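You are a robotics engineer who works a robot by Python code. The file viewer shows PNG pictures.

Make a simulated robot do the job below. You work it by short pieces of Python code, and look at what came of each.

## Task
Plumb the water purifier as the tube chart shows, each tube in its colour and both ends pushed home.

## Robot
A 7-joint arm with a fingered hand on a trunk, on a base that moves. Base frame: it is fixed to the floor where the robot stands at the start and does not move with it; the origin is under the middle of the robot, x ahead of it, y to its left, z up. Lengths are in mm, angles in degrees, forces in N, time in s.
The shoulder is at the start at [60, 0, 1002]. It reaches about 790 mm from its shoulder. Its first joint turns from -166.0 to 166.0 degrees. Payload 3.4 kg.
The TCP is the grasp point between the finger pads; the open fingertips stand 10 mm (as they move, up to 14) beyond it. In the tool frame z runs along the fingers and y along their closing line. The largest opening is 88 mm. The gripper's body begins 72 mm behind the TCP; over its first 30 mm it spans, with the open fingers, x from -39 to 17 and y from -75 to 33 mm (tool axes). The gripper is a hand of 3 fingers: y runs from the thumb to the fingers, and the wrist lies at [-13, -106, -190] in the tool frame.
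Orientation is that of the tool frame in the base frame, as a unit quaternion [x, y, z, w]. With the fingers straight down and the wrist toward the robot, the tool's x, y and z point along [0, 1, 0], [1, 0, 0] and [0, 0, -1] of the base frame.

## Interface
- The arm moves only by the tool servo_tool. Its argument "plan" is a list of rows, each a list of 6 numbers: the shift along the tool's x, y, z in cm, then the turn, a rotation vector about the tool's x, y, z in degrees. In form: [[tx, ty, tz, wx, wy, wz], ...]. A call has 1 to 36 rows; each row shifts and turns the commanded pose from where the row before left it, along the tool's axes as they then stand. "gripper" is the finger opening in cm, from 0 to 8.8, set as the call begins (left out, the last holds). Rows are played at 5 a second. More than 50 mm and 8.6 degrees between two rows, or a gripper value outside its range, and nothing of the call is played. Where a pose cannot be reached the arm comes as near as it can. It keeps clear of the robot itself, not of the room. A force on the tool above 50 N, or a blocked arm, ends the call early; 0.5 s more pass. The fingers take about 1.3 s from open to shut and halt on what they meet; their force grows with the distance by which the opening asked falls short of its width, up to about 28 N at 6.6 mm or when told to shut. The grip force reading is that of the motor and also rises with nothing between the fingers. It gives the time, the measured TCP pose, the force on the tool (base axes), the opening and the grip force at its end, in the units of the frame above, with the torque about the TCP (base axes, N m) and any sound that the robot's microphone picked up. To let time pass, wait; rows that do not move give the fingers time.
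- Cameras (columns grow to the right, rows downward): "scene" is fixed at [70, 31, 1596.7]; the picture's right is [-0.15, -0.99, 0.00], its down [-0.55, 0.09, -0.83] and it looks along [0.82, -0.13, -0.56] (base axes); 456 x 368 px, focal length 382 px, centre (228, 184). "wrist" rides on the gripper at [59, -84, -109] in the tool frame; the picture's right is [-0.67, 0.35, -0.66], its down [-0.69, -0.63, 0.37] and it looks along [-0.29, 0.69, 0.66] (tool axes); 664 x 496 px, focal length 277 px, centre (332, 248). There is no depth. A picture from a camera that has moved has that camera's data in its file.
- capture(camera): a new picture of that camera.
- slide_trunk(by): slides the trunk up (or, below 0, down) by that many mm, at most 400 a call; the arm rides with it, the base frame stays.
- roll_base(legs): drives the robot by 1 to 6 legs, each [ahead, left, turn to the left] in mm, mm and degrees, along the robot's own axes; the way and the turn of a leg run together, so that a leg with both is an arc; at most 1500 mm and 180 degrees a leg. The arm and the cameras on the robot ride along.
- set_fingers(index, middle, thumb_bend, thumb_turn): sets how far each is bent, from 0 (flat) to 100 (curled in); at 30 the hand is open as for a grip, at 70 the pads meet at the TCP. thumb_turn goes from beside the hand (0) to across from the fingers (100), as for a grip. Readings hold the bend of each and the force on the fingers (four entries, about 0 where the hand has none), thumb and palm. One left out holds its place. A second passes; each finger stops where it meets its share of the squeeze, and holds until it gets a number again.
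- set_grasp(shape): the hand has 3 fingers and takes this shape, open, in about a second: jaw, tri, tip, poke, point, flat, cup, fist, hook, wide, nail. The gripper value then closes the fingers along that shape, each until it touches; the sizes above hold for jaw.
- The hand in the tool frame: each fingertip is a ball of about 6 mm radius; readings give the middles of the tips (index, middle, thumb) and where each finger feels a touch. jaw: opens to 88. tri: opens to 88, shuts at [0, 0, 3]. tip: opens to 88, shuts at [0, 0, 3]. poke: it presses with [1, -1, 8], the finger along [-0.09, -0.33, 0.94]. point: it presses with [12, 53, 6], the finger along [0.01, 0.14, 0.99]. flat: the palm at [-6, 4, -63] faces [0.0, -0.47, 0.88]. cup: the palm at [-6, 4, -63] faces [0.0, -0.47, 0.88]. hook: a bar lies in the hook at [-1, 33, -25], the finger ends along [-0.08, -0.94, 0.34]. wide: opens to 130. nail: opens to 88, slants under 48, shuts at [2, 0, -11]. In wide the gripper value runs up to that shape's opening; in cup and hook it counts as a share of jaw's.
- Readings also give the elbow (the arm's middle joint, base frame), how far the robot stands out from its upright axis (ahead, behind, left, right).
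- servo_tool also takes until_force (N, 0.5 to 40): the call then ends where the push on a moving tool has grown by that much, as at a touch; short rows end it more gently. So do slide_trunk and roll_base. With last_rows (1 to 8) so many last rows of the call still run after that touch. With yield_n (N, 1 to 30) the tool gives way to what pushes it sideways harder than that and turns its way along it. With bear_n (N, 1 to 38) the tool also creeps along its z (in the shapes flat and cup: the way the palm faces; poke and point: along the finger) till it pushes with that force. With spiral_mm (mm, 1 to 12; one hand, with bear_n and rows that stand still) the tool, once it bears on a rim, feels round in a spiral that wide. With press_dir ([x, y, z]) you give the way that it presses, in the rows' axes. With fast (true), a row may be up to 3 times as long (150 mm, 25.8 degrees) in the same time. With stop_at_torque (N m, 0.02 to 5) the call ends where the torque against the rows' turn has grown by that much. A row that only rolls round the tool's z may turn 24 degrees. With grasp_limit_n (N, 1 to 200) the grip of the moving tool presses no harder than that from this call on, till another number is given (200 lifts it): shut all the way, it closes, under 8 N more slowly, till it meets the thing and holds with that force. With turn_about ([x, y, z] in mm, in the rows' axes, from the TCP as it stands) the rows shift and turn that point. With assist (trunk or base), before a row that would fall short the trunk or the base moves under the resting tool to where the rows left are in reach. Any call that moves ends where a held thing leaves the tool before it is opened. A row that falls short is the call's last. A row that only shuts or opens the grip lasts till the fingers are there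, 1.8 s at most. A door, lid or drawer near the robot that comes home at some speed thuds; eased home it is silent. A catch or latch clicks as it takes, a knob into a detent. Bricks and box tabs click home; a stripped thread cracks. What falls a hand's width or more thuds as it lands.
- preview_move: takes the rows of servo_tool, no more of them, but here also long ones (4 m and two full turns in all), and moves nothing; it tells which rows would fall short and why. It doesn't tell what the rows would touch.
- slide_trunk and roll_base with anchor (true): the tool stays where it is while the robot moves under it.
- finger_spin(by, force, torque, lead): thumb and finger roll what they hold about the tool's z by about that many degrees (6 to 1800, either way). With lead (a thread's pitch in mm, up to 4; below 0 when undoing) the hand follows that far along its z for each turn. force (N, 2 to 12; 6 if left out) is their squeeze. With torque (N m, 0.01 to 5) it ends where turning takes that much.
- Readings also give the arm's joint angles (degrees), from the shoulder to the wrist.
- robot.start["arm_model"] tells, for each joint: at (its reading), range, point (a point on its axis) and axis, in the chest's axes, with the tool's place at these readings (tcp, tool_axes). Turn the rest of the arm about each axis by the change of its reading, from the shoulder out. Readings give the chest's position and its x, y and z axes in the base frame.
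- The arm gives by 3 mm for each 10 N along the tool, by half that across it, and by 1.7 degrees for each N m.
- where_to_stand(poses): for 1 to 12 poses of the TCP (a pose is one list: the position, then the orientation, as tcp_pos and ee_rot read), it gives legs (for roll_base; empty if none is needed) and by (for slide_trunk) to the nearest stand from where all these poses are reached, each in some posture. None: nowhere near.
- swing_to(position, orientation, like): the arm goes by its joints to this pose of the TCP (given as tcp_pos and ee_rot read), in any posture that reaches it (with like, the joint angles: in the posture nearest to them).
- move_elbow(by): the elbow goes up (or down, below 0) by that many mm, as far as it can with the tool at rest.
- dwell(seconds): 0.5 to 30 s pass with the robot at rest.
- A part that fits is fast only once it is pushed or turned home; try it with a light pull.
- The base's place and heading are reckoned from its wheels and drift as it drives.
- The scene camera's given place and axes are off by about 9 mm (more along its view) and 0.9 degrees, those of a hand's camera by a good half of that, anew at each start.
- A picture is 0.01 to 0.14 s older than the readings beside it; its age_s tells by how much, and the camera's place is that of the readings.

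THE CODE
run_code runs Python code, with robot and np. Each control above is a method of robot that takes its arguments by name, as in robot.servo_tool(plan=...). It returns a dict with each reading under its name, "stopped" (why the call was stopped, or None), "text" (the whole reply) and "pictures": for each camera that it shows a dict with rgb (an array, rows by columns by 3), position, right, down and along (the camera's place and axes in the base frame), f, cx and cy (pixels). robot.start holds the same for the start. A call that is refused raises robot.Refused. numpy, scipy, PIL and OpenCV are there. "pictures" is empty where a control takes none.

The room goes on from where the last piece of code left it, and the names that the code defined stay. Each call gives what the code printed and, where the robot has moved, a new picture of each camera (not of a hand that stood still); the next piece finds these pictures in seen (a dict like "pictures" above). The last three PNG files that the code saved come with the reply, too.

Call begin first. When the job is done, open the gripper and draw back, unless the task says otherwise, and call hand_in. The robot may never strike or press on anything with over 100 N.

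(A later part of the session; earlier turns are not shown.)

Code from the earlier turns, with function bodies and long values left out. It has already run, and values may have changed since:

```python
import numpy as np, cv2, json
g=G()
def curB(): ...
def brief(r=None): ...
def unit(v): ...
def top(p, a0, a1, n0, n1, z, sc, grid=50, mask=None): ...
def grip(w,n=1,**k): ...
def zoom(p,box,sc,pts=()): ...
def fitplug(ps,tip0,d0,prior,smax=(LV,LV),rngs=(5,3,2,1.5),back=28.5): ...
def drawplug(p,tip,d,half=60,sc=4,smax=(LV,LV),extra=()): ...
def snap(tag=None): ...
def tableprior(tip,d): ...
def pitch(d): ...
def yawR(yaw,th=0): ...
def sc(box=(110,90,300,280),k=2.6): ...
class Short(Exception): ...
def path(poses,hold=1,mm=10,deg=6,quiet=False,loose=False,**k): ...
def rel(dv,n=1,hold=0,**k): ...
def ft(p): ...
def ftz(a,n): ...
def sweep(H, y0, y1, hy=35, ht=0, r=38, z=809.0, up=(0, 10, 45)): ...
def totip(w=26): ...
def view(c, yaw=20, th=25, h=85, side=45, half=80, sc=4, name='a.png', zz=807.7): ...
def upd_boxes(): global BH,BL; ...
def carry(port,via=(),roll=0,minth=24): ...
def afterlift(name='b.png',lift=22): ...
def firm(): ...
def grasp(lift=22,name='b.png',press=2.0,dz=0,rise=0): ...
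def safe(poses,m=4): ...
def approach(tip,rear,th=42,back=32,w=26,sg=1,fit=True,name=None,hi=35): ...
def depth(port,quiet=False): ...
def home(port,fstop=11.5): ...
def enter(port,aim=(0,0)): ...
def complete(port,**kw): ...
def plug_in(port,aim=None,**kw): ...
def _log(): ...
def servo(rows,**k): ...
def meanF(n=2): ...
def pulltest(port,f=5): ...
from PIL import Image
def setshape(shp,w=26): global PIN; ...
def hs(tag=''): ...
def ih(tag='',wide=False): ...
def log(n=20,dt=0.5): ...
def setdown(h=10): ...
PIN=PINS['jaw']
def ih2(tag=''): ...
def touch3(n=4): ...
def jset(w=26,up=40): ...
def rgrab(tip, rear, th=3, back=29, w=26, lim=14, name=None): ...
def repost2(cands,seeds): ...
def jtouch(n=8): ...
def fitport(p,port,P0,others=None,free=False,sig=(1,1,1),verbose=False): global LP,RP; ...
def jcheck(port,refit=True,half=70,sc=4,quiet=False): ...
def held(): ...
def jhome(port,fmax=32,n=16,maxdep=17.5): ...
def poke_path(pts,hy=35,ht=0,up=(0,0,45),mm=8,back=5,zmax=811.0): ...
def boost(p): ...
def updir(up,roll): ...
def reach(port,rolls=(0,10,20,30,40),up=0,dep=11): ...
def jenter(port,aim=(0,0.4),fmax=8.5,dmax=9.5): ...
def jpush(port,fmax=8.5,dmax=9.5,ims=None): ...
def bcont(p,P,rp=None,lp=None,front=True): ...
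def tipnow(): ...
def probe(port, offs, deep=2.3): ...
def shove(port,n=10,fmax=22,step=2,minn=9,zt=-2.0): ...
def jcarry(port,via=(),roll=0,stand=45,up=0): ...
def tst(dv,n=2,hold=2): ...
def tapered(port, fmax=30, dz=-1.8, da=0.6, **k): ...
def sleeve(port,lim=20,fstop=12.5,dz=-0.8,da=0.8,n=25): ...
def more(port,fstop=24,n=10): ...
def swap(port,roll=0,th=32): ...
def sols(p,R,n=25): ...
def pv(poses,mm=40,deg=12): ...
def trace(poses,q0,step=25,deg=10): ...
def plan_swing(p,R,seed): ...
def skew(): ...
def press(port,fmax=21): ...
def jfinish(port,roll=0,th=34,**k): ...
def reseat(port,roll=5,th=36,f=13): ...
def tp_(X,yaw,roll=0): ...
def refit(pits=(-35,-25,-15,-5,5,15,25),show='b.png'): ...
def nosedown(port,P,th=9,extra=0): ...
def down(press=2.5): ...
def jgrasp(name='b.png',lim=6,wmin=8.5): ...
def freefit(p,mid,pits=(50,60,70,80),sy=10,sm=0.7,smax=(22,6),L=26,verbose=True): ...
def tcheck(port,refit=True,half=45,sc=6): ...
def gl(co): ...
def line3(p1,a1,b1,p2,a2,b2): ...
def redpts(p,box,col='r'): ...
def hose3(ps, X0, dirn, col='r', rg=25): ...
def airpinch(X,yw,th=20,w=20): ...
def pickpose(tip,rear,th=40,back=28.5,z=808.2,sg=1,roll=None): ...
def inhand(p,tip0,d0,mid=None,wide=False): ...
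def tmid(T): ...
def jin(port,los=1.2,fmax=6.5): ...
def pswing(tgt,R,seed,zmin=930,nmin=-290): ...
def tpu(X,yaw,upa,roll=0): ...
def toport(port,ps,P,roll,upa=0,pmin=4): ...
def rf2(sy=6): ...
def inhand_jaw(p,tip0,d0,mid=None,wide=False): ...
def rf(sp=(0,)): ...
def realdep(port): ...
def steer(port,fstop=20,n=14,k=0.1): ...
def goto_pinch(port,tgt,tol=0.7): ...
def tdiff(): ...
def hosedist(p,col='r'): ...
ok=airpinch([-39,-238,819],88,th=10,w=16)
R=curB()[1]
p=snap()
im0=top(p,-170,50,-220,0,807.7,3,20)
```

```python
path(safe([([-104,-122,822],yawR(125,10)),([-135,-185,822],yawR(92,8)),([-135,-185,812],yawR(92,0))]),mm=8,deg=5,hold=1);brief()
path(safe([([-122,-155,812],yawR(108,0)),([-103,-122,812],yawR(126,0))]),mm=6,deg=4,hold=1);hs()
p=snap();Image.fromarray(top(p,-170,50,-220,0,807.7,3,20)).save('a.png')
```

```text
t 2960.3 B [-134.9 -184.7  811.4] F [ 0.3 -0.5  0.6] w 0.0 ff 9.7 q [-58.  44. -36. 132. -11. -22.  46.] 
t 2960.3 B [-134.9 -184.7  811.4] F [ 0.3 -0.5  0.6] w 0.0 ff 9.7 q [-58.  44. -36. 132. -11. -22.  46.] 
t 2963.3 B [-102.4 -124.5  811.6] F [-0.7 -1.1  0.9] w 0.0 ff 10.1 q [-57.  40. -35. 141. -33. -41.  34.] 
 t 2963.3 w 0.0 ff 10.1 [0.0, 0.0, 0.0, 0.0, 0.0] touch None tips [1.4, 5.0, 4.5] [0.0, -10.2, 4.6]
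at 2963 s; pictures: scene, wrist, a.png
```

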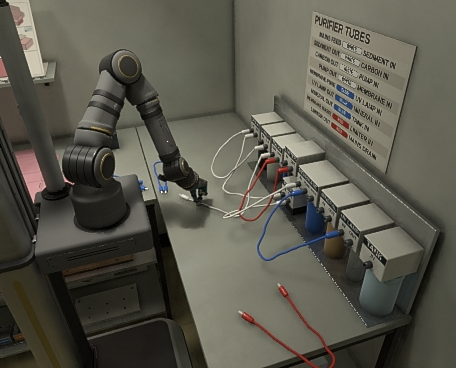

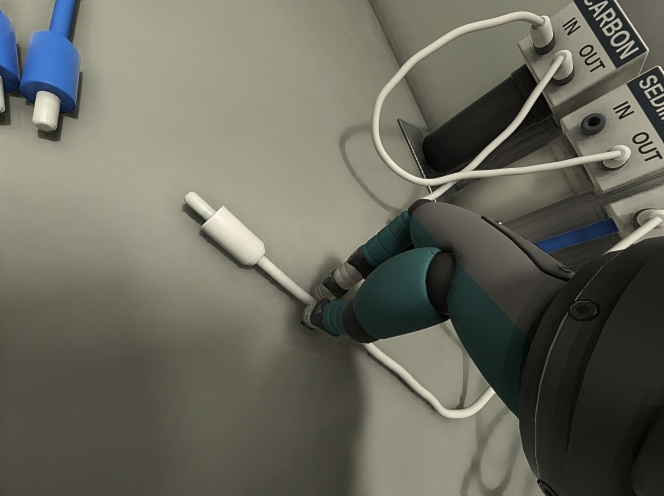

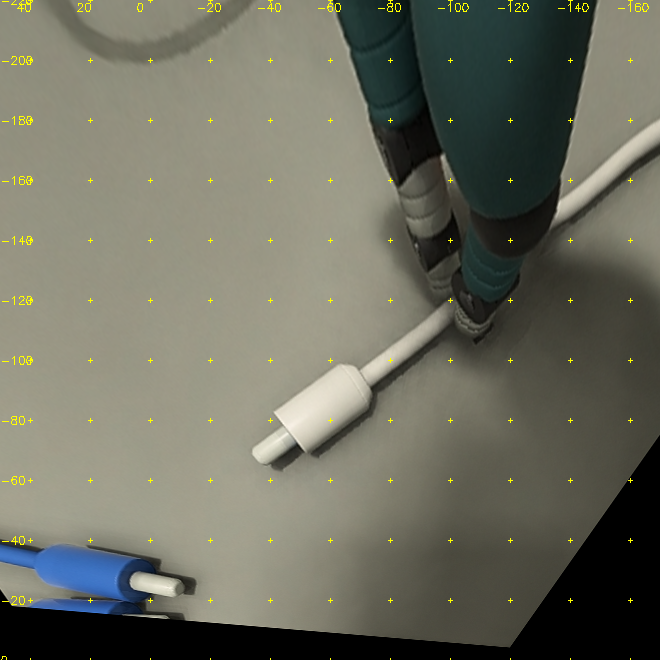

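```python
import inspect, time
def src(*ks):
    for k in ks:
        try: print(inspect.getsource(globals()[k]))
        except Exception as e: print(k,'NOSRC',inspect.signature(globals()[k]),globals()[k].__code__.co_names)
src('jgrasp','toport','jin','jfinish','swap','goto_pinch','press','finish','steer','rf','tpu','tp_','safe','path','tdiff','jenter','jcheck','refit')
```

```text
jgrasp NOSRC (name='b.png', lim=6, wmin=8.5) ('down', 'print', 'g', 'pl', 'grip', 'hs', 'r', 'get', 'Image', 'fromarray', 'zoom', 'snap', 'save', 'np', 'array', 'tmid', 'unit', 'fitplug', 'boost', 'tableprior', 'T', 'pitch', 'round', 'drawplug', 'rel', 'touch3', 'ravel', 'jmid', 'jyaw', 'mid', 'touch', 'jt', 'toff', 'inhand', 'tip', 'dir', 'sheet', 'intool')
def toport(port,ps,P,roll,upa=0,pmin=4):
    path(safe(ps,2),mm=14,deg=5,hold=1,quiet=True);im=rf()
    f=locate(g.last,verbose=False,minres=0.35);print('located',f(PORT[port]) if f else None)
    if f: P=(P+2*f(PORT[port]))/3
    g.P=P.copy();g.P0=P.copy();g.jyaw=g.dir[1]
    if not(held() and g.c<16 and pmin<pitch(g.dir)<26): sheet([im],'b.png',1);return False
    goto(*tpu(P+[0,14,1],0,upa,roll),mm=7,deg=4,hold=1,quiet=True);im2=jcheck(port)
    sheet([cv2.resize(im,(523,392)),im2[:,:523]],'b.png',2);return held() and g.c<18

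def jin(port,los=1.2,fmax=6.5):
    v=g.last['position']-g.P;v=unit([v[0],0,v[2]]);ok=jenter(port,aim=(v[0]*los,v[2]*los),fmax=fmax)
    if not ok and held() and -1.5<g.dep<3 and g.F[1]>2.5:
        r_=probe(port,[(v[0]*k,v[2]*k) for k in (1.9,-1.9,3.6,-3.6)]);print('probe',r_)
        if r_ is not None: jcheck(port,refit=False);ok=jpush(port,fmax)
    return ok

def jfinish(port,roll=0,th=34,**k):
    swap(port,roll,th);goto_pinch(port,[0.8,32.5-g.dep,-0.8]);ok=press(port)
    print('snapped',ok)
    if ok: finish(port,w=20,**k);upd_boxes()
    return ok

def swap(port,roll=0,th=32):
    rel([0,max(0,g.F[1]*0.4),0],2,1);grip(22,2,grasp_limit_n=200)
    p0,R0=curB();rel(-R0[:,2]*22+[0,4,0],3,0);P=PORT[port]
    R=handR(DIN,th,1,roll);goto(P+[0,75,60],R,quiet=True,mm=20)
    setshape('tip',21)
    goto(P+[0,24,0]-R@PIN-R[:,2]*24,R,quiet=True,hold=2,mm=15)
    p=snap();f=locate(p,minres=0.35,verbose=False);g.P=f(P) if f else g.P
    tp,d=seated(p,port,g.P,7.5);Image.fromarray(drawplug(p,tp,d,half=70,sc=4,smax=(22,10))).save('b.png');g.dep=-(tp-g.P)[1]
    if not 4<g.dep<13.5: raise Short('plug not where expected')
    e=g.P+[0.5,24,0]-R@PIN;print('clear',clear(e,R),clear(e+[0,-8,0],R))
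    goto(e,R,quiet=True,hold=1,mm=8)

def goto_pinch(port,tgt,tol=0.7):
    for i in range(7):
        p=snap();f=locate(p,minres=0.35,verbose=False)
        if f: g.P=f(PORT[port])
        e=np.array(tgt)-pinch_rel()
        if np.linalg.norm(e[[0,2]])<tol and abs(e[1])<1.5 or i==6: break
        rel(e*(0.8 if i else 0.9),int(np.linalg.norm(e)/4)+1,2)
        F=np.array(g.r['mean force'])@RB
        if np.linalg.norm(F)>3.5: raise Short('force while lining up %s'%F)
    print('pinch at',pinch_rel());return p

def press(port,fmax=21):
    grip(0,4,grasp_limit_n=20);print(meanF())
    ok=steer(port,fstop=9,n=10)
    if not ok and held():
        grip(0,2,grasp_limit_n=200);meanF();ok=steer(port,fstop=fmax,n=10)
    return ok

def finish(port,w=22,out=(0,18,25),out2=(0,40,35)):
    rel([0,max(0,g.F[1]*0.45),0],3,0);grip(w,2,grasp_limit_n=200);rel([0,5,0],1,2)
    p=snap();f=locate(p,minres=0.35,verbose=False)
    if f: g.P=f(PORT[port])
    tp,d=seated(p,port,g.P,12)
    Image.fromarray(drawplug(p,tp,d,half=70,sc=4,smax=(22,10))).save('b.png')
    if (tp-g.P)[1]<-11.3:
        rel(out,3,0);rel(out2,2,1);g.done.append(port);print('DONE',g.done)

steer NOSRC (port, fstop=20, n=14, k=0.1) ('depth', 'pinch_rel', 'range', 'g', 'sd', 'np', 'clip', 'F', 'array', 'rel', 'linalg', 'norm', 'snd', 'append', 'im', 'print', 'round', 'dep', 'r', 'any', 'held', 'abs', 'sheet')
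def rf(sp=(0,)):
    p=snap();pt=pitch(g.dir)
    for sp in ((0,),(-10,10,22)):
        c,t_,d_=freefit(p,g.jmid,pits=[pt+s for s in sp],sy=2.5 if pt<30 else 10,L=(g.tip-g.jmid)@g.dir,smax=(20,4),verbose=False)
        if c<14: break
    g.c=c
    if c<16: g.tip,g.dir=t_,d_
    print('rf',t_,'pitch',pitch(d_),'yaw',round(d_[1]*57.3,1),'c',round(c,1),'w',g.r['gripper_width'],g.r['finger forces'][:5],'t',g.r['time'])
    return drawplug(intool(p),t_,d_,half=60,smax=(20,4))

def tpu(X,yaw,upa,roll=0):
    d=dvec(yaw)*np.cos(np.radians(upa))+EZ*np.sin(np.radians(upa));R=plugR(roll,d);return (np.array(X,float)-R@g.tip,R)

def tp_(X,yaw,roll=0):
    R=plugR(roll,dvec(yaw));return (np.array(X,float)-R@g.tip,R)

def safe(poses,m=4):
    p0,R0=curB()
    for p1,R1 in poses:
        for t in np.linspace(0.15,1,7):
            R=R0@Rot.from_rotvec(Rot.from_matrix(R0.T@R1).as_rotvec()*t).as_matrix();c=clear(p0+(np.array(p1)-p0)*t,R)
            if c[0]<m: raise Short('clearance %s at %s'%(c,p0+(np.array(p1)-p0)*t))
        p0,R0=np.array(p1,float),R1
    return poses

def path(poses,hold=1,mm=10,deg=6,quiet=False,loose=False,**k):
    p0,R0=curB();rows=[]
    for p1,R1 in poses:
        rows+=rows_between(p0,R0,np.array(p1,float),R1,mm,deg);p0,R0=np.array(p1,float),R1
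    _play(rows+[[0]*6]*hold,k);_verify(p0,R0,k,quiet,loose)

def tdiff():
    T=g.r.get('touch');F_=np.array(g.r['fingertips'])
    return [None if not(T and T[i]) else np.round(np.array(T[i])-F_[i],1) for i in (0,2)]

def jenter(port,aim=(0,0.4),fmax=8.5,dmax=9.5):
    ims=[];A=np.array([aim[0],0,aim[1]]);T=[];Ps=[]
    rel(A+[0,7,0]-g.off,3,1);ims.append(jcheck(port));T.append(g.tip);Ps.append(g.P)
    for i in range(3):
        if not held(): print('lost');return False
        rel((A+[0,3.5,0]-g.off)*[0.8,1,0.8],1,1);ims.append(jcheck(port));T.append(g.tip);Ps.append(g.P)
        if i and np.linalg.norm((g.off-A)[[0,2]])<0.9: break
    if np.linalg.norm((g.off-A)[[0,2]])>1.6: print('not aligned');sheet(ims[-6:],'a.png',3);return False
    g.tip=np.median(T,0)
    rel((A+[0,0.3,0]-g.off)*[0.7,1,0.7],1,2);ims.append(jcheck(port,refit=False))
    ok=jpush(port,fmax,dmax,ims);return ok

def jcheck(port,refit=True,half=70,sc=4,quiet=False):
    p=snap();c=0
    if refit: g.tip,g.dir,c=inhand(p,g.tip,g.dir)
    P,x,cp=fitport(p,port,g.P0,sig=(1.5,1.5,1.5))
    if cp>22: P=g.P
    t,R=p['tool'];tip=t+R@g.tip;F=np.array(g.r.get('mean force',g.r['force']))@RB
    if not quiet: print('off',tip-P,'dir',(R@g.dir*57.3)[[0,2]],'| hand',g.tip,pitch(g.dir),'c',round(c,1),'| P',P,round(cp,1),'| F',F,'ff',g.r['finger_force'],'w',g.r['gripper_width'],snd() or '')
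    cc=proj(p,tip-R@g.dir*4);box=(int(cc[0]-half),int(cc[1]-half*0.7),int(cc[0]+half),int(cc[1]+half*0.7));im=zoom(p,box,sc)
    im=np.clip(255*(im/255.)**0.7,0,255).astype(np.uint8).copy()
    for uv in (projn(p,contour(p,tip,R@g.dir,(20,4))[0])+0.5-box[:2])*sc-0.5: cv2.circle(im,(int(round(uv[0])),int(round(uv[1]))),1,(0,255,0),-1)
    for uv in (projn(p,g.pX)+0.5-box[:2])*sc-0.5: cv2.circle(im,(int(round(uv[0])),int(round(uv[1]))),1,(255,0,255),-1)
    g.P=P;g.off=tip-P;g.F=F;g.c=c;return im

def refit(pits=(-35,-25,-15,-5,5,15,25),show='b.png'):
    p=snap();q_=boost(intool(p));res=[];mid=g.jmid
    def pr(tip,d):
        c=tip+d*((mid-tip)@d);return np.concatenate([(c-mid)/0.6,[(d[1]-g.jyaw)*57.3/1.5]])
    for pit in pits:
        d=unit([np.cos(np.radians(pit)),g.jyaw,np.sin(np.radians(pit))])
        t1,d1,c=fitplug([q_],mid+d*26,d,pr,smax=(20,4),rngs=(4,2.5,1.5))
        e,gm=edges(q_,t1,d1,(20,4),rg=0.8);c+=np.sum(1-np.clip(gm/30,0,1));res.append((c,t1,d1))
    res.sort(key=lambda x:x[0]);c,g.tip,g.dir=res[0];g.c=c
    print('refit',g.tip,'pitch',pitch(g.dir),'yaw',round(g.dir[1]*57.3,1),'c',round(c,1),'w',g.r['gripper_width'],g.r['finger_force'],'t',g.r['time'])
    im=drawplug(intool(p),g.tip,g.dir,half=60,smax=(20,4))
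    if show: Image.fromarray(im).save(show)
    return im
at 2963 s; pictures: none, as the robot has not moved
```

```python
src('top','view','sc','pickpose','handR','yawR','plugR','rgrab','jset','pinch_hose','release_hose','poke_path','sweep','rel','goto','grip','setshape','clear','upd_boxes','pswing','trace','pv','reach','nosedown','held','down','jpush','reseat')
p=snap();Image.fromarray(p['rgb']).save('a.png')
s=robot.capture(camera='scene')['pictures']['scene'];Image.fromarray(cv2.resize(s['rgb'],None,fx=2.5,fy=2.5,interpolation=cv2.INTER_CUBIC)).save('b.png')
```

```text
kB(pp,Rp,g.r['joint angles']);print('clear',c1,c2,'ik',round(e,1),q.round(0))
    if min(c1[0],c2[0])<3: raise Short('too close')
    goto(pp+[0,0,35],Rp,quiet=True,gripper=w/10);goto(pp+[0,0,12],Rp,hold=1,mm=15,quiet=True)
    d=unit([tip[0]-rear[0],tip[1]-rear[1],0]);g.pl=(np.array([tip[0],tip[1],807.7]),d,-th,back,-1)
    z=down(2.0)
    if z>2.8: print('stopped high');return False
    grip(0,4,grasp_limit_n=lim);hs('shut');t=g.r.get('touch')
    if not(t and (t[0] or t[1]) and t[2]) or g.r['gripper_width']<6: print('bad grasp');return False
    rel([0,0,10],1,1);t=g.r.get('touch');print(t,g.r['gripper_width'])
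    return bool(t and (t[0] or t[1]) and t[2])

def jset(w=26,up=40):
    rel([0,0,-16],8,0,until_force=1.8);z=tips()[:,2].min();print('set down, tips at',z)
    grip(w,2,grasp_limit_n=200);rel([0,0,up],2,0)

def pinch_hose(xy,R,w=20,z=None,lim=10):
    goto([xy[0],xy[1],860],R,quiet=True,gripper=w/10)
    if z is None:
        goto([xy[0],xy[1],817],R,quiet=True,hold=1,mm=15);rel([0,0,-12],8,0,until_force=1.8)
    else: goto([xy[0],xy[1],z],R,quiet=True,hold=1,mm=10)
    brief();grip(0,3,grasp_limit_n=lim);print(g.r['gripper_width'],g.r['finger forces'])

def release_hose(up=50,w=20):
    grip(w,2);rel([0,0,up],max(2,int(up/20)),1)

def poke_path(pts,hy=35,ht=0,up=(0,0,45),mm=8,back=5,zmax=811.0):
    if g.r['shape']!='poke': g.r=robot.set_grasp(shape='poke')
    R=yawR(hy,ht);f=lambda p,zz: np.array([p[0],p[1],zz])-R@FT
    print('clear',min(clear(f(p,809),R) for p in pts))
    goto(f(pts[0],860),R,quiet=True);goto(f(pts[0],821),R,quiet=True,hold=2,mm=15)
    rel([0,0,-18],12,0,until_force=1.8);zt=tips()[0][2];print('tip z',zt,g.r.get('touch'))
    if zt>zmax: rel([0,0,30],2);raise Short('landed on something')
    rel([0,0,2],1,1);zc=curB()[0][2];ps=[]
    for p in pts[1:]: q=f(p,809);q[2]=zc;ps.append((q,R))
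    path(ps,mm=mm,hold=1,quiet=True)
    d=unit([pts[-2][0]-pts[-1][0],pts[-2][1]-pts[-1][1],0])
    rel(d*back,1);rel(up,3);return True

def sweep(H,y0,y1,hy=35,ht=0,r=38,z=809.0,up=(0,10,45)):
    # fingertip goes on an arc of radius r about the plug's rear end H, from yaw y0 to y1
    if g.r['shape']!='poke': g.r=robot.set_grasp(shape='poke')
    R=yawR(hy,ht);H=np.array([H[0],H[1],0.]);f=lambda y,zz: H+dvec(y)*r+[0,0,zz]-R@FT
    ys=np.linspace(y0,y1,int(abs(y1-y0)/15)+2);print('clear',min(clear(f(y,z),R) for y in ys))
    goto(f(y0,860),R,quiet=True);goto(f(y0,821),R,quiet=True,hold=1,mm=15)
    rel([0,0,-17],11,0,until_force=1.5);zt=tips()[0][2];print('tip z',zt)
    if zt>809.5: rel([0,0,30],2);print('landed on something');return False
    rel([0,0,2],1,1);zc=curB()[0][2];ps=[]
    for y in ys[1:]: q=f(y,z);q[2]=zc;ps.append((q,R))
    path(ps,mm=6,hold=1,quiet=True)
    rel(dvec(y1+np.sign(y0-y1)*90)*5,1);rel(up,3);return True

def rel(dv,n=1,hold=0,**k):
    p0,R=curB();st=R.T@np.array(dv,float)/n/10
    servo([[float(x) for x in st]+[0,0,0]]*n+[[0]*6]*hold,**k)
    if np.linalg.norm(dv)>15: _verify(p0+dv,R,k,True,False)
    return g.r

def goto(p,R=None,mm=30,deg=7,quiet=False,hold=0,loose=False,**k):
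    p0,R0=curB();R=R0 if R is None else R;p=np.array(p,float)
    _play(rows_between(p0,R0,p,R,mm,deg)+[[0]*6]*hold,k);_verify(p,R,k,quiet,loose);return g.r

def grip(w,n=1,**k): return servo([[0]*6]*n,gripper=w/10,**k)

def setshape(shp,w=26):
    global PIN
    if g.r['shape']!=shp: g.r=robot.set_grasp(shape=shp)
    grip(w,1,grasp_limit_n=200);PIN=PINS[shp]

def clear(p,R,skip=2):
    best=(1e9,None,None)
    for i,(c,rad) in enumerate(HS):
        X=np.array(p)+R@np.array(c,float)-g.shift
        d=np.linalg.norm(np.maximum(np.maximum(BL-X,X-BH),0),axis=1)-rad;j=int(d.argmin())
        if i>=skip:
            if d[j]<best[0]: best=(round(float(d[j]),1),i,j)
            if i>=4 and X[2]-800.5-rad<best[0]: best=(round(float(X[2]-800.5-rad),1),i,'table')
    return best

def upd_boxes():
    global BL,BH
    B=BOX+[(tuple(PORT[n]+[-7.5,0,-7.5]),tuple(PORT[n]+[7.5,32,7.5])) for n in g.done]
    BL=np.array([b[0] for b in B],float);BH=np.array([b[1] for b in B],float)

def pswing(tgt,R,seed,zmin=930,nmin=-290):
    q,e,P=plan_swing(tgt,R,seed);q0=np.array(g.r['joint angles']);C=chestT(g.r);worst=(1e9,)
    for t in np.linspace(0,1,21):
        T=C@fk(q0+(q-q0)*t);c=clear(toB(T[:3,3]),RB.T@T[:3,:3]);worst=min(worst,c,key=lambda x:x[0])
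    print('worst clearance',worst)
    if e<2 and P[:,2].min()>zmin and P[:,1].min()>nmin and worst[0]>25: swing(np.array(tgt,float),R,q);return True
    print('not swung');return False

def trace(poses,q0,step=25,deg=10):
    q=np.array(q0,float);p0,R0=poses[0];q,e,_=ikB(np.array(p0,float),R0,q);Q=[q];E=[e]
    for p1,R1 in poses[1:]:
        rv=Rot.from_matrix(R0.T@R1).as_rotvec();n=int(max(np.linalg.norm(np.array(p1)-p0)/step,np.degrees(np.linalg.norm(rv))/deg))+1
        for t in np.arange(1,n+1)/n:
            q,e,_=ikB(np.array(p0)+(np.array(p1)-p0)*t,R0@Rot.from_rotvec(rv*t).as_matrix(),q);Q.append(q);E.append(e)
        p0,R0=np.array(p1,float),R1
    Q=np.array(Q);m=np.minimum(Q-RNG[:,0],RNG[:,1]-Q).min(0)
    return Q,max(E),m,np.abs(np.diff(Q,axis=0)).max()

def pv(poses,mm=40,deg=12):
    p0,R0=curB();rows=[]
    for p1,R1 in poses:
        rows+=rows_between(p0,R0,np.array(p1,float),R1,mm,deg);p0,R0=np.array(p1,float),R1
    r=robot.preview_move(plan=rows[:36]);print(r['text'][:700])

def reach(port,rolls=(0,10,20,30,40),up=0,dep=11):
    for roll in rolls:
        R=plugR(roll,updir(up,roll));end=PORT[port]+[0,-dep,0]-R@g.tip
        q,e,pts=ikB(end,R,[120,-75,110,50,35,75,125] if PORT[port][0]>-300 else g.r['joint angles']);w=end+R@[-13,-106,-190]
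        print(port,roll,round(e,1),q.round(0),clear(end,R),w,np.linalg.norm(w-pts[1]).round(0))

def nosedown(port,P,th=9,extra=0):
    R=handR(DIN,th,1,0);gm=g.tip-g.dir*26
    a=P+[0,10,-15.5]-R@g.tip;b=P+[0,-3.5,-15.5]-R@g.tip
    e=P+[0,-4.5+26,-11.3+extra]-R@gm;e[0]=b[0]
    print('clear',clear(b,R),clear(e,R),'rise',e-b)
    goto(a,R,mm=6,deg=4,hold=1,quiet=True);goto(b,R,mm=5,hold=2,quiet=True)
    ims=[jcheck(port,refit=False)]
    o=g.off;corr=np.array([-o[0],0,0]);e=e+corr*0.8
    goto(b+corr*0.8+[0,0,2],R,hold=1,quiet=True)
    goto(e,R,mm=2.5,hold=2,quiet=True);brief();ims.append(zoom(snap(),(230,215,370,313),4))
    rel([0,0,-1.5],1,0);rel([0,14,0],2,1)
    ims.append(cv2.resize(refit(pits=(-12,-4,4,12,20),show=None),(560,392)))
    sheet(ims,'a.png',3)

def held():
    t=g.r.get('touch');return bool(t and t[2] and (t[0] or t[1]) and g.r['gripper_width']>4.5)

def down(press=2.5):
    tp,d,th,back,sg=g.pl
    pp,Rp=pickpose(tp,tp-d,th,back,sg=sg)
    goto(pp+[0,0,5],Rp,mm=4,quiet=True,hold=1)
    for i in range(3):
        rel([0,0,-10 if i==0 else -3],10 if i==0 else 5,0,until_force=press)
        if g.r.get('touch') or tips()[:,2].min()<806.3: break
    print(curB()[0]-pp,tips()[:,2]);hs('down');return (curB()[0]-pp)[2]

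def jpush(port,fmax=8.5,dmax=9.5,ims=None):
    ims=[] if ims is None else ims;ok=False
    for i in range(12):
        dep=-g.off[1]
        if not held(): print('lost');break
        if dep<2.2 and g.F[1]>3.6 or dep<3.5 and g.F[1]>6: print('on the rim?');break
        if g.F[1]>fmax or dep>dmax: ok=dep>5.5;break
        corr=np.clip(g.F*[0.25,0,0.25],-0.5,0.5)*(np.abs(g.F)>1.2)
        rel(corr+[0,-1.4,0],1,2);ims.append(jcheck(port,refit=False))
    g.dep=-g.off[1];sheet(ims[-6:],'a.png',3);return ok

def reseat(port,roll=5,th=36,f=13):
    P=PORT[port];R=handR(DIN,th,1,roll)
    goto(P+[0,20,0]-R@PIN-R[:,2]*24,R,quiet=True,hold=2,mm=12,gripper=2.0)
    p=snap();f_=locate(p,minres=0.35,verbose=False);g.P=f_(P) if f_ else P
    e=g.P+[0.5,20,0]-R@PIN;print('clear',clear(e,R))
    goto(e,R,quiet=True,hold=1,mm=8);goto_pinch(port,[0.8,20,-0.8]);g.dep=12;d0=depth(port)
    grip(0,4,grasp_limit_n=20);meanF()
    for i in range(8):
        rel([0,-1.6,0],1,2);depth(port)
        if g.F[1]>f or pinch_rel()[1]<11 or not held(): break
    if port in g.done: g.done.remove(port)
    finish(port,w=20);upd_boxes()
at 2963 s; pictures: a.png, b.png
```

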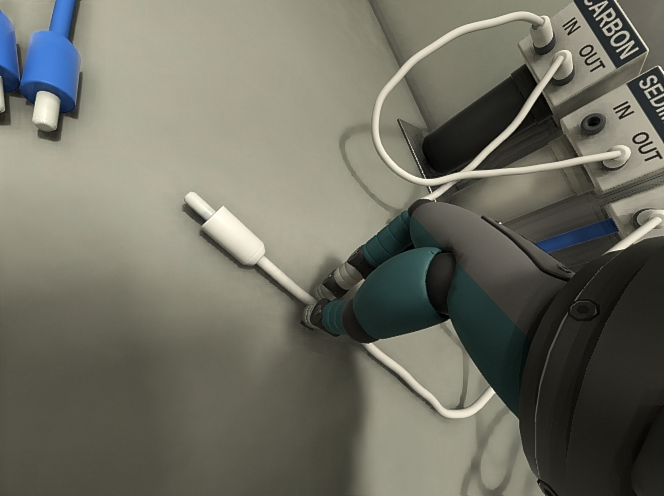

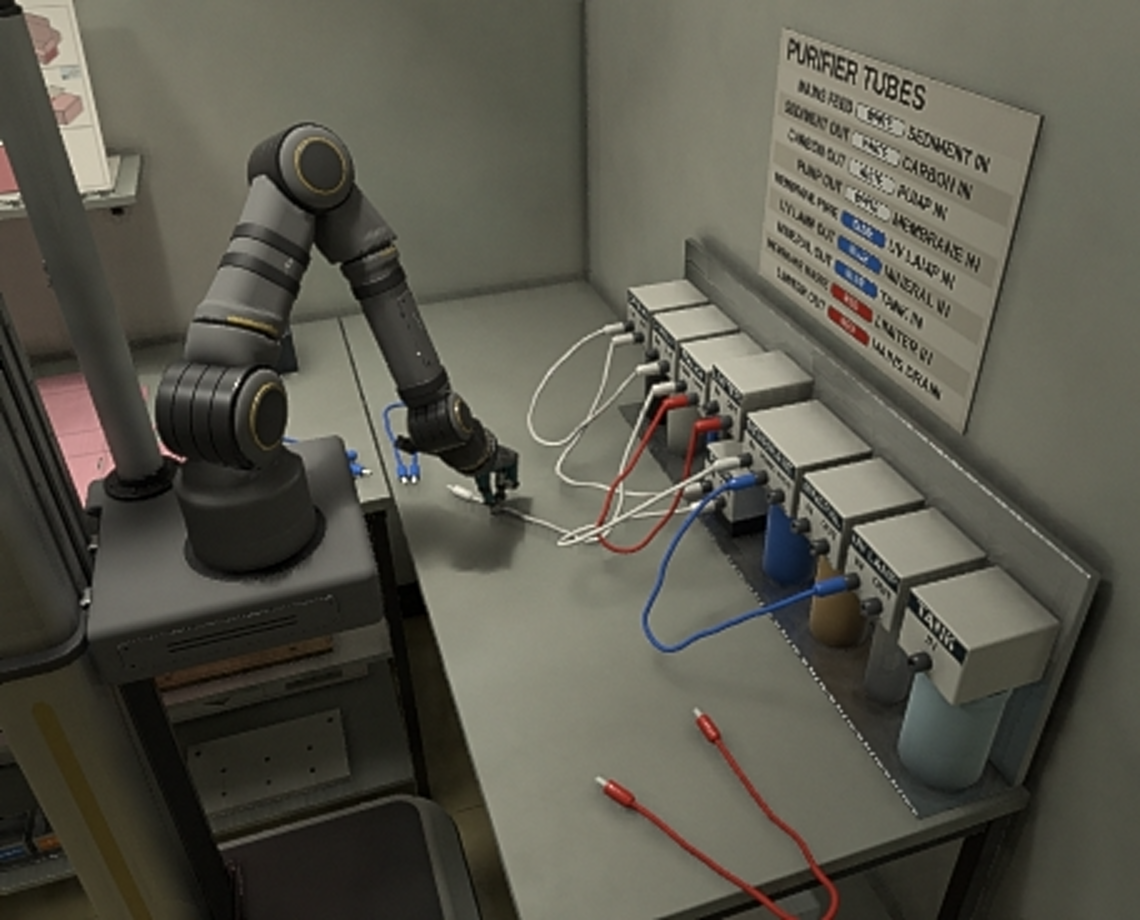

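```python
rel([0,0,-6],6,0,until_force=1.8);brief()
grip(22,2,grasp_limit_n=200);rel([0,0,45],2,0)
setshape('tri',25);p=snap();im=top(p,-150,30,-180,0,807.7,4,10);Image.fromarray(im).save('a.png');brief()
```

```text
t 2964.5 B [-102.3 -124.6  811.4] F [0.5 0.3 1.4] w 0.0 ff 9.6 q [-56.  40. -35. 141. -33. -41.  34.] STOP:stopped in row 3: the force on the tool changed by as much as was asked; the commanded pose now lies on the row's line, as far along as the tool got
t 2970.5 B [-103.3 -123.4  856.4] F [ 0.1 -0.4 -1. ] w 21.3 ff 0.0 q [-57.  26. -38. 145. -41. -32.  36.]
at 2971 s; pictures: scene, wrist, a.png
```

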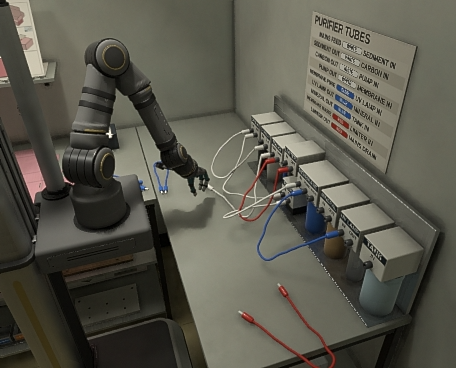

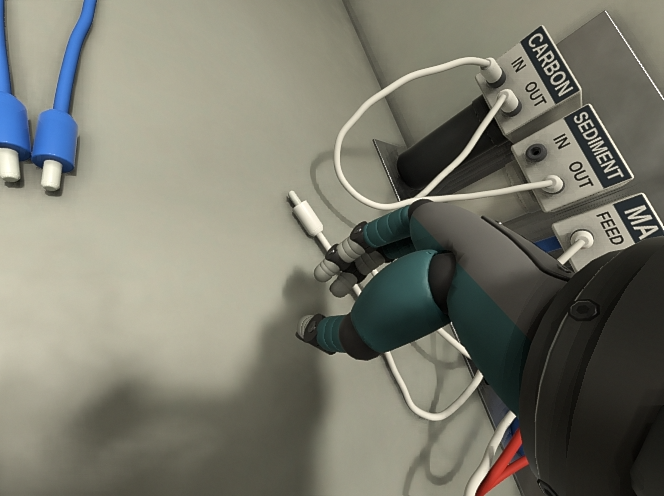

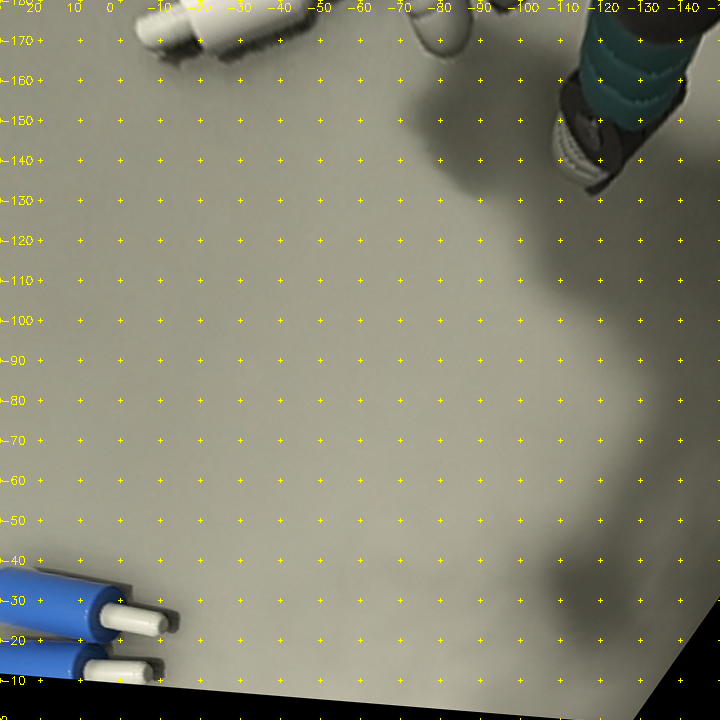

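```python
p=snap();im=top(p,-150,50,-280,-80,807.7,4,10);Image.fromarray(im).save('a.png');Image.fromarray(sc((150,120,280,240),6)).save('b.png')
```

```text
at 2971 s; pictures: a.png, b.png
```

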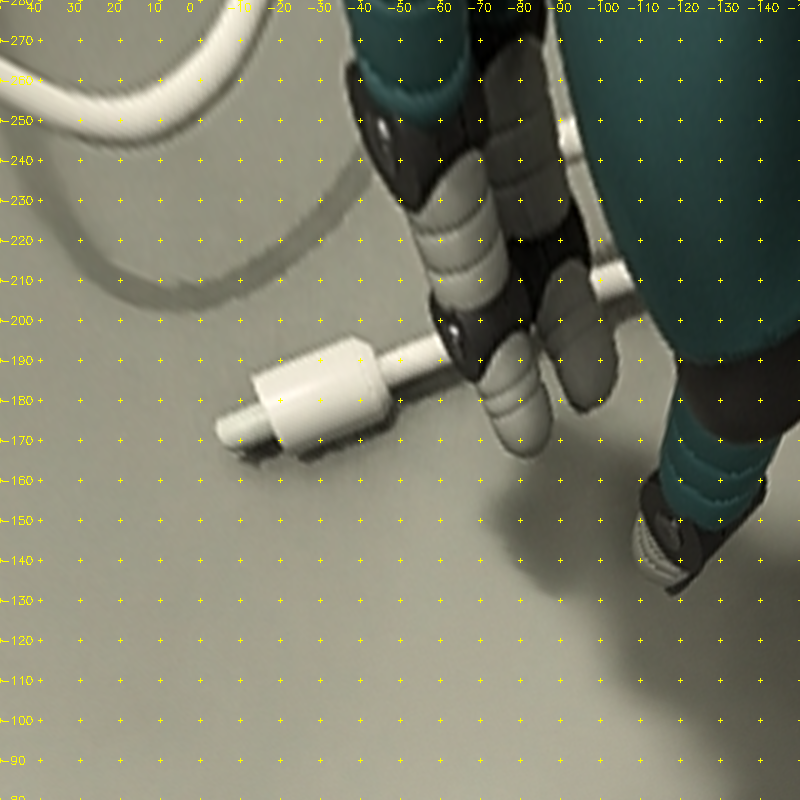

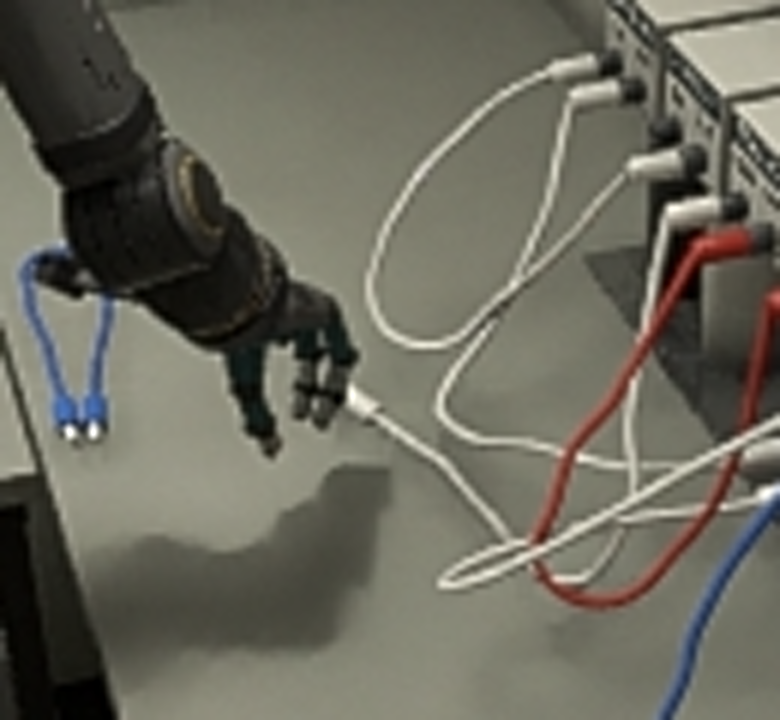

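```python
tip=(-4,-172);rear=(-46,-186)
pp,Rp=pickpose(tip,rear,11,25.5)
g.dir=unit([np.cos(np.radians(11)),0,np.sin(np.radians(11))]);g.tip=PIN+g.dir*25.5
P=np.array([-34.9,-368,959.])
ps=[tpu((-8,-180,850),105,20,0),tpu((-18,-215,925),65,25,3),tpu((-30,-270,968),20,20,6),tpu(P+[0,40,3],0,8,8)]
Q,e,m,st_=trace([curB(),(pp,Rp)]+ps+[tpu(P+[0,-10,0],0,3,8)],g.r['joint angles']);print(e,m.round(0),st_,Q[[0,3,8,14,-1]].round(0))
try: approach(tip,rear,th=11,back=25.5,name='c.png',hi=25,w=25)
except Short as ex: print('SHORT',ex)
```

```text
0.0018669102963200237 [119.  50. 107.   3.  47.  23. 116.] 27.63775281791846 [[-43.  23. -23. 144. -36. -27.  26.]
 [-29.  33.  -4. 134. -16. -26.  20.]
 [-11.  38.   5. 126. -44. -32.  56.]
 [-45.  20.  -9. 128.  76. -24.   8.]
 [-18.  68.  40.  41. 113. -92. -40.]]
clear (35.4, 5, 'table') (60.4, 5, 'table')
t 2972.7 B [ -29.6 -180.7  821.2] F [ 0.5 -0.2  0.4] w 22.5 ff 0.0 q [-55.  42. -27. 126. -26. -29.  53.] 
fit [  -4.8 -170.4  807.6] [53.5 20.5 -0.2] 2.3
at 2973 s; pictures: scene, wrist, c.png
```

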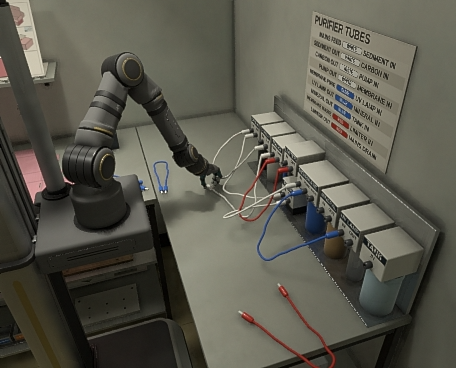

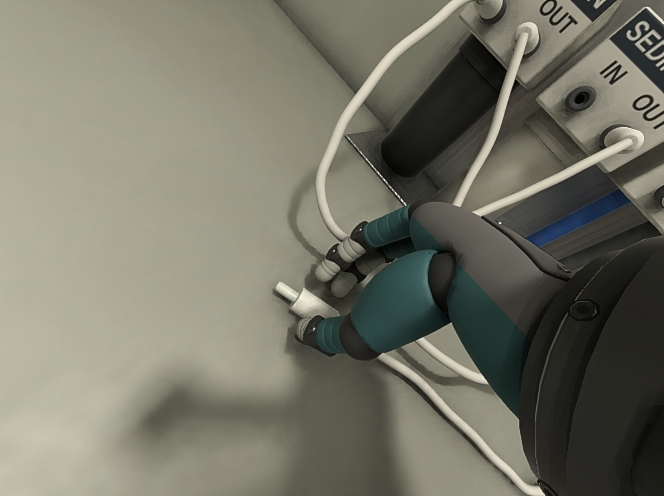

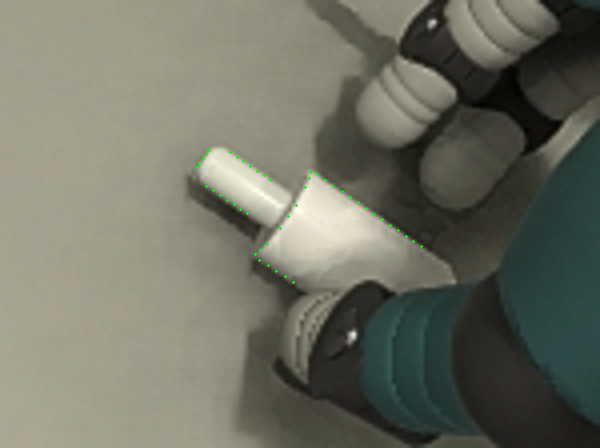

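```python
pv(ps+[tpu(P+[0,-10,0],0,3,8)])
ok=jgrasp(lim=9);print(ok,g.tip,pitch(g.dir))
```

```text
every row is in reach
fingertips at the last pose, as now bent (base frame): [[1227.0, -244.0, 955.0], [1224.0, -230.0, 953.0], [1261.0, -231.0, 960.0]]
[ 0.2 -1.9  0.1] [808.6 807.6 808.6]
down t 2975.7 w 25.8 ff 0.1 [0.1, 1.0, 0.0, 0.1, 0.0] touch [None, [-10.7, 16.0, 10.4], None] tips [6.2, 18.6, 4.6] [0.5, -20.2, 2.2] stopped in row 8: the force on the tool changed by as much as was asked; the commanded pose now lies on the row's line, as far along as the tool got
shut t 2977.2 w 6.7 ff 8.7 [6.0, 5.5, 0.1, 0.0, 10.2] touch [[8.1, 4.9, 3.8], [-7.6, 5.6, 3.1], [0.6, -9.2, 3.3]] tips [7.7, 9.4, 4.3] [0.4, -13.5, 2.9] 
bad grasp
None [25.  -0.5  7.9] 11.0
at 2977 s; pictures: scene, wrist, b.png
```

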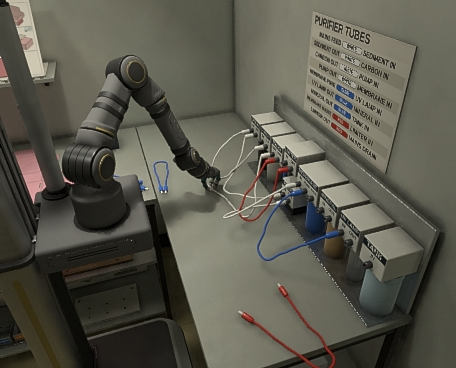

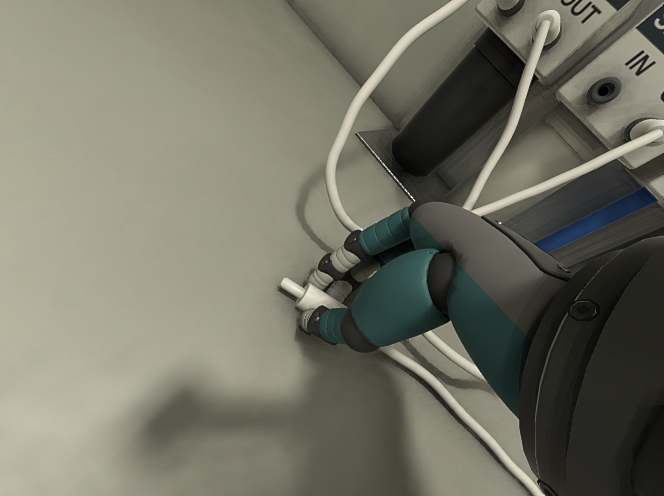

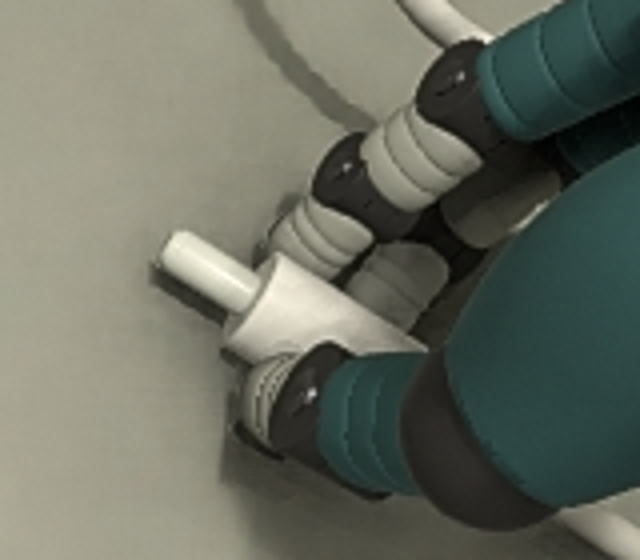

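```python
print(g.r['text']);grip(0,2);hs();print(g.r['fingertips'],tdiff())
```

```text
time: 2977.2
tcp_pos: [1220.6, -64.9, 811.5]
ee_rot: [0.96, 0.264, 0.098, -0.01]
force: [-0.1, -1.9, 1.4]
mean force: [0.16, -0.21, 1.59]
wrist_torque: [-0.03, -0.01, 0.0]
gripper_width: 6.7
finger_force: 8.7
shape: tri
bend: [66.0, 67.0, 66.0, 100.0]
finger forces: [6.0, 5.5, 0.1, 0.0, 10.2, 0.1]
fingertips: [[7.7, 9.4, 4.3], [-6.5, 9.8, 3.7], [0.4, -13.5, 2.9]]
touch: [[8.1, 4.9, 3.8], [-7.6, 5.6, 3.1], [0.6, -9.2, 3.3]]
joint angles: [-52.8, 44.3, -26.2, 125.2, -28.3, -31.5, 53.2]
elbow: [1111.5, 145.3, 1271.0]
joints allow a turn about the tool's z of: [200.0, -340.0]
trunk travel left (down, up): [-580.0, 10.0]
robot x, y, heading: [928.2, 311.1, -80.2]
stands out: [467.0, 275.0, 278.0, 268.0]
chest position: [931.1, 314.2, 1105.4]
chest axes: [[0.1693, -0.9856, 0.0003], [0.9856, 0.1693, -0.0009], [0.0008, 0.0005, 1.0]]
 t 2977.8 w 6.8 ff 8.9 [5.9, 5.8, 0.0, 0.1, 10.5] touch [[8.2, 4.8, 3.9], [-6.5, 6.8, 4.0], [-0.6, -9.7, 2.8]] tips [7.7, 9.4, 4.3] [0.4, -13.5, 2.9] 
[[7.7, 9.4, 4.3], [-6.5, 9.8, 3.7], [0.4, -13.5, 2.9]] [array([ 0.5, -4.6, -0.4]), array([-1. ,  3.8, -0.1])]
at 2978 s; pictures: scene, wrist
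```

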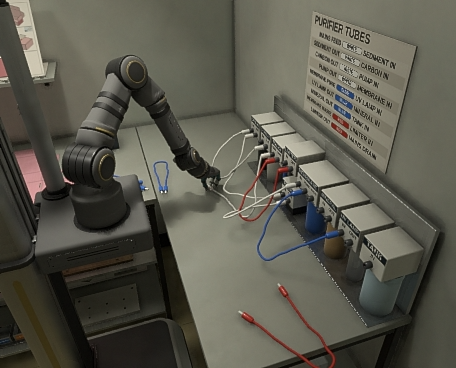

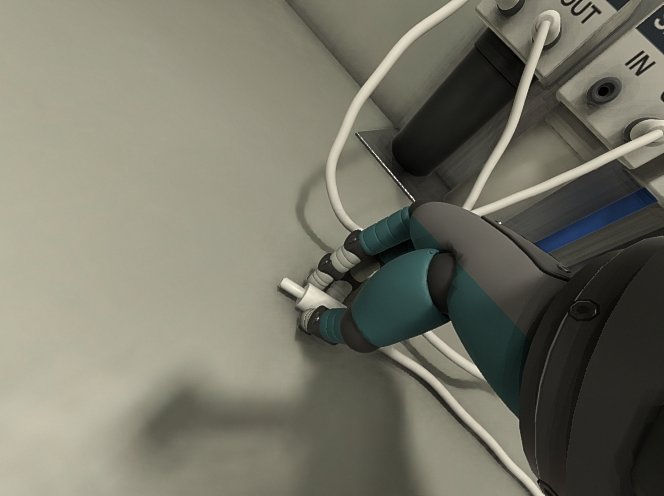

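```python
grip(25,2,grasp_limit_n=200);rel([0,0,10],2,1)
p=snap();tp,d,c=fitplug([p],g.pl[0],g.pl[1],tableprior,smax=(22,8),rngs=(7,4,2,1.5));print(tp,d*57.3,c)
g.pl=(tp,d)+tuple(g.pl[2:]);Image.fromarray(drawplug(p,tp,d,half=75,sc=4,smax=(22,8))).save('c.png');hs()
```

```text
[  -2.6 -176.4  807.6] [54.2 18.6 -0.1] 2.0116776638363034
 t 2979.8 w 27.5 ff 0.0 [0.0, 0.0, 0.0, 0.0, 0.0] touch None tips [7.2, 19.4, 3.5] [-0.2, -18.8, 2.1]
at 2980 s; pictures: scene, wrist, c.png
```

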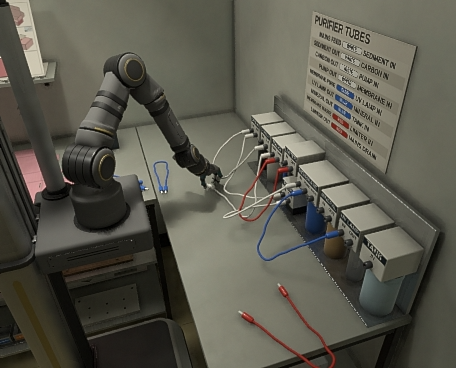

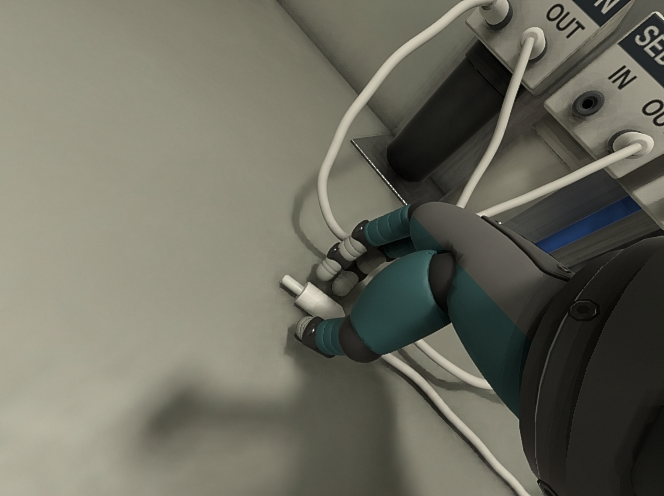

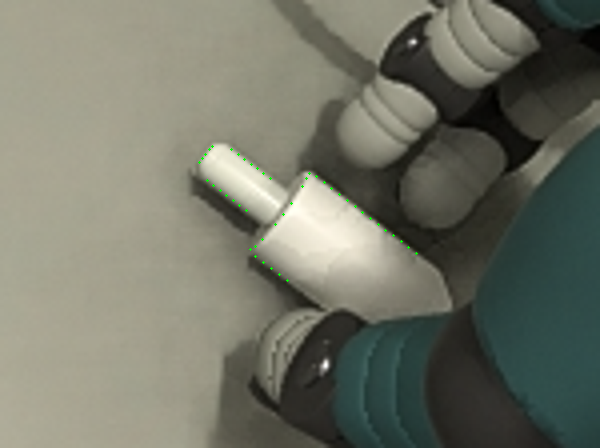

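```python
ok=jgrasp(lim=9,wmin=6);print(ok,g.tip,pitch(g.dir),g.r['gripper_width'],g.r['fingertips'],g.r['bend'])
```

```text
[ 0.5  0.1 -1.1] [808.8 806.5 806.9]
down t 2983.1 w 26.3 ff 0.0 [0.0, 0.0, 0.1, 0.1, 2.6] touch [None, None, [-3.6, -20.1, 9.5]] tips [7.2, 19.4, 3.5] [0.6, -19.1, 2.6] stopped in row 9: the force on the tool changed by as much as was asked; the commanded pose now lies on the row's line, as far along as the tool got
shut t 2984.5 w 5.8 ff 9.0 [6.7, 6.8, 0.0, 0.0, 12.1] touch [[7.8, 6.3, 3.8], [-8.0, 9.1, 4.7], [-0.1, -8.2, 3.6]] tips [8.4, 10.1, 4.0] [-1.5, -11.9, 2.7] 
bad grasp
None [25.  -0.5  7.9] 11.0 5.8 [[8.4, 10.1, 4.0], [-7.1, 11.4, 2.8], [-1.5, -11.9, 2.7]] [64.0, 65.0, 68.0, 100.0]
at 2985 s; pictures: scene, wrist, b.png
```

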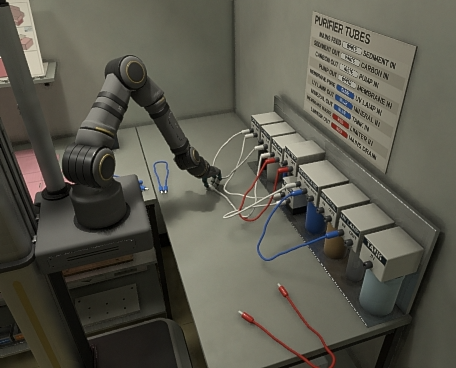

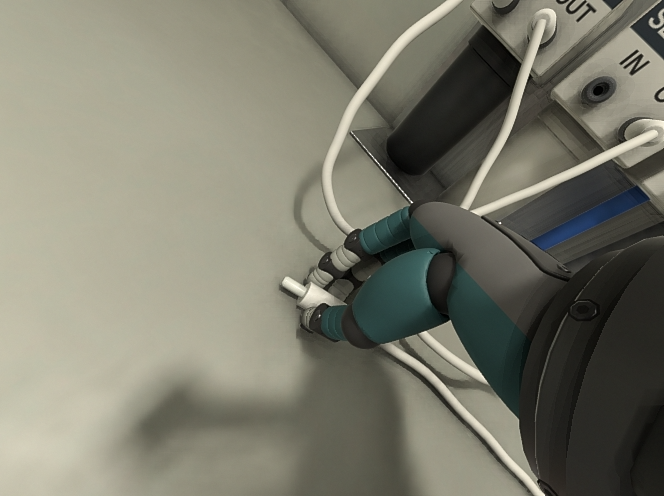

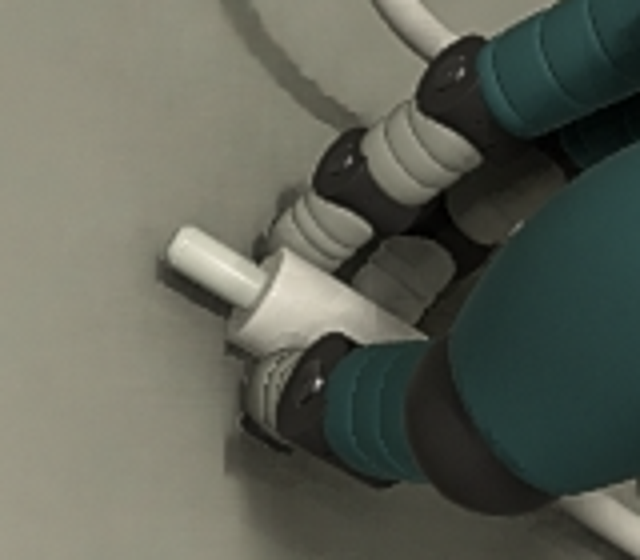

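```python
rel([0,0,12],2,2);hs('lifted');print(g.r['fingertips'],g.r['bend'],tdiff())
T=touch3(3);print(T);g.jmid=tmid(T);g.mid=g.jmid
g.dir=unit([np.cos(np.radians(11)),0.03,np.sin(np.radians(11))]);g.tip=g.jmid+g.dir*25.5
im=rf();Image.fromarray(im).save('b.png');hs()
```

```text
lifted t 2985.5 w 5.7 ff 9.1 [6.4, 5.1, 0.0, 0.1, 11.5] touch [[6.9, 6.2, 3.8], [-7.6, 8.7, 3.7], [-1.1, -6.9, 3.4]] tips [8.4, 10.1, 4.0] [-1.6, -11.7, 2.8] 
[[8.4, 10.1, 4.0], [-7.4, 11.1, 2.9], [-1.6, -11.7, 2.8]] [65.0, 65.0, 68.0, 100.0] [array([-1.5, -3.9, -0.2]), array([0.5, 4.8, 0.6])]
[[ 8.   6.1  3.6]
 [-8.   8.   3. ]
 [-1.2 -7.7  3.2]]
rf [24.1 -2.8  9.9] pitch 13.6 yaw -3.6 c 6.2 w 5.7 [6.4, 5.2, 0.1, 0.0, 11.5] t 2986.5
 t 2986.5 w 5.7 ff 8.6 [6.4, 5.2, 0.1, 0.0, 11.5] touch [[8.4, 6.5, 3.5], [-8.4, 7.7, 2.1], [-1.2, -8.6, 3.2]] tips [8.4, 10.1, 4.0] [-1.6, -11.7, 2.8]
at 2986 s; pictures: scene, wrist, b.png
```

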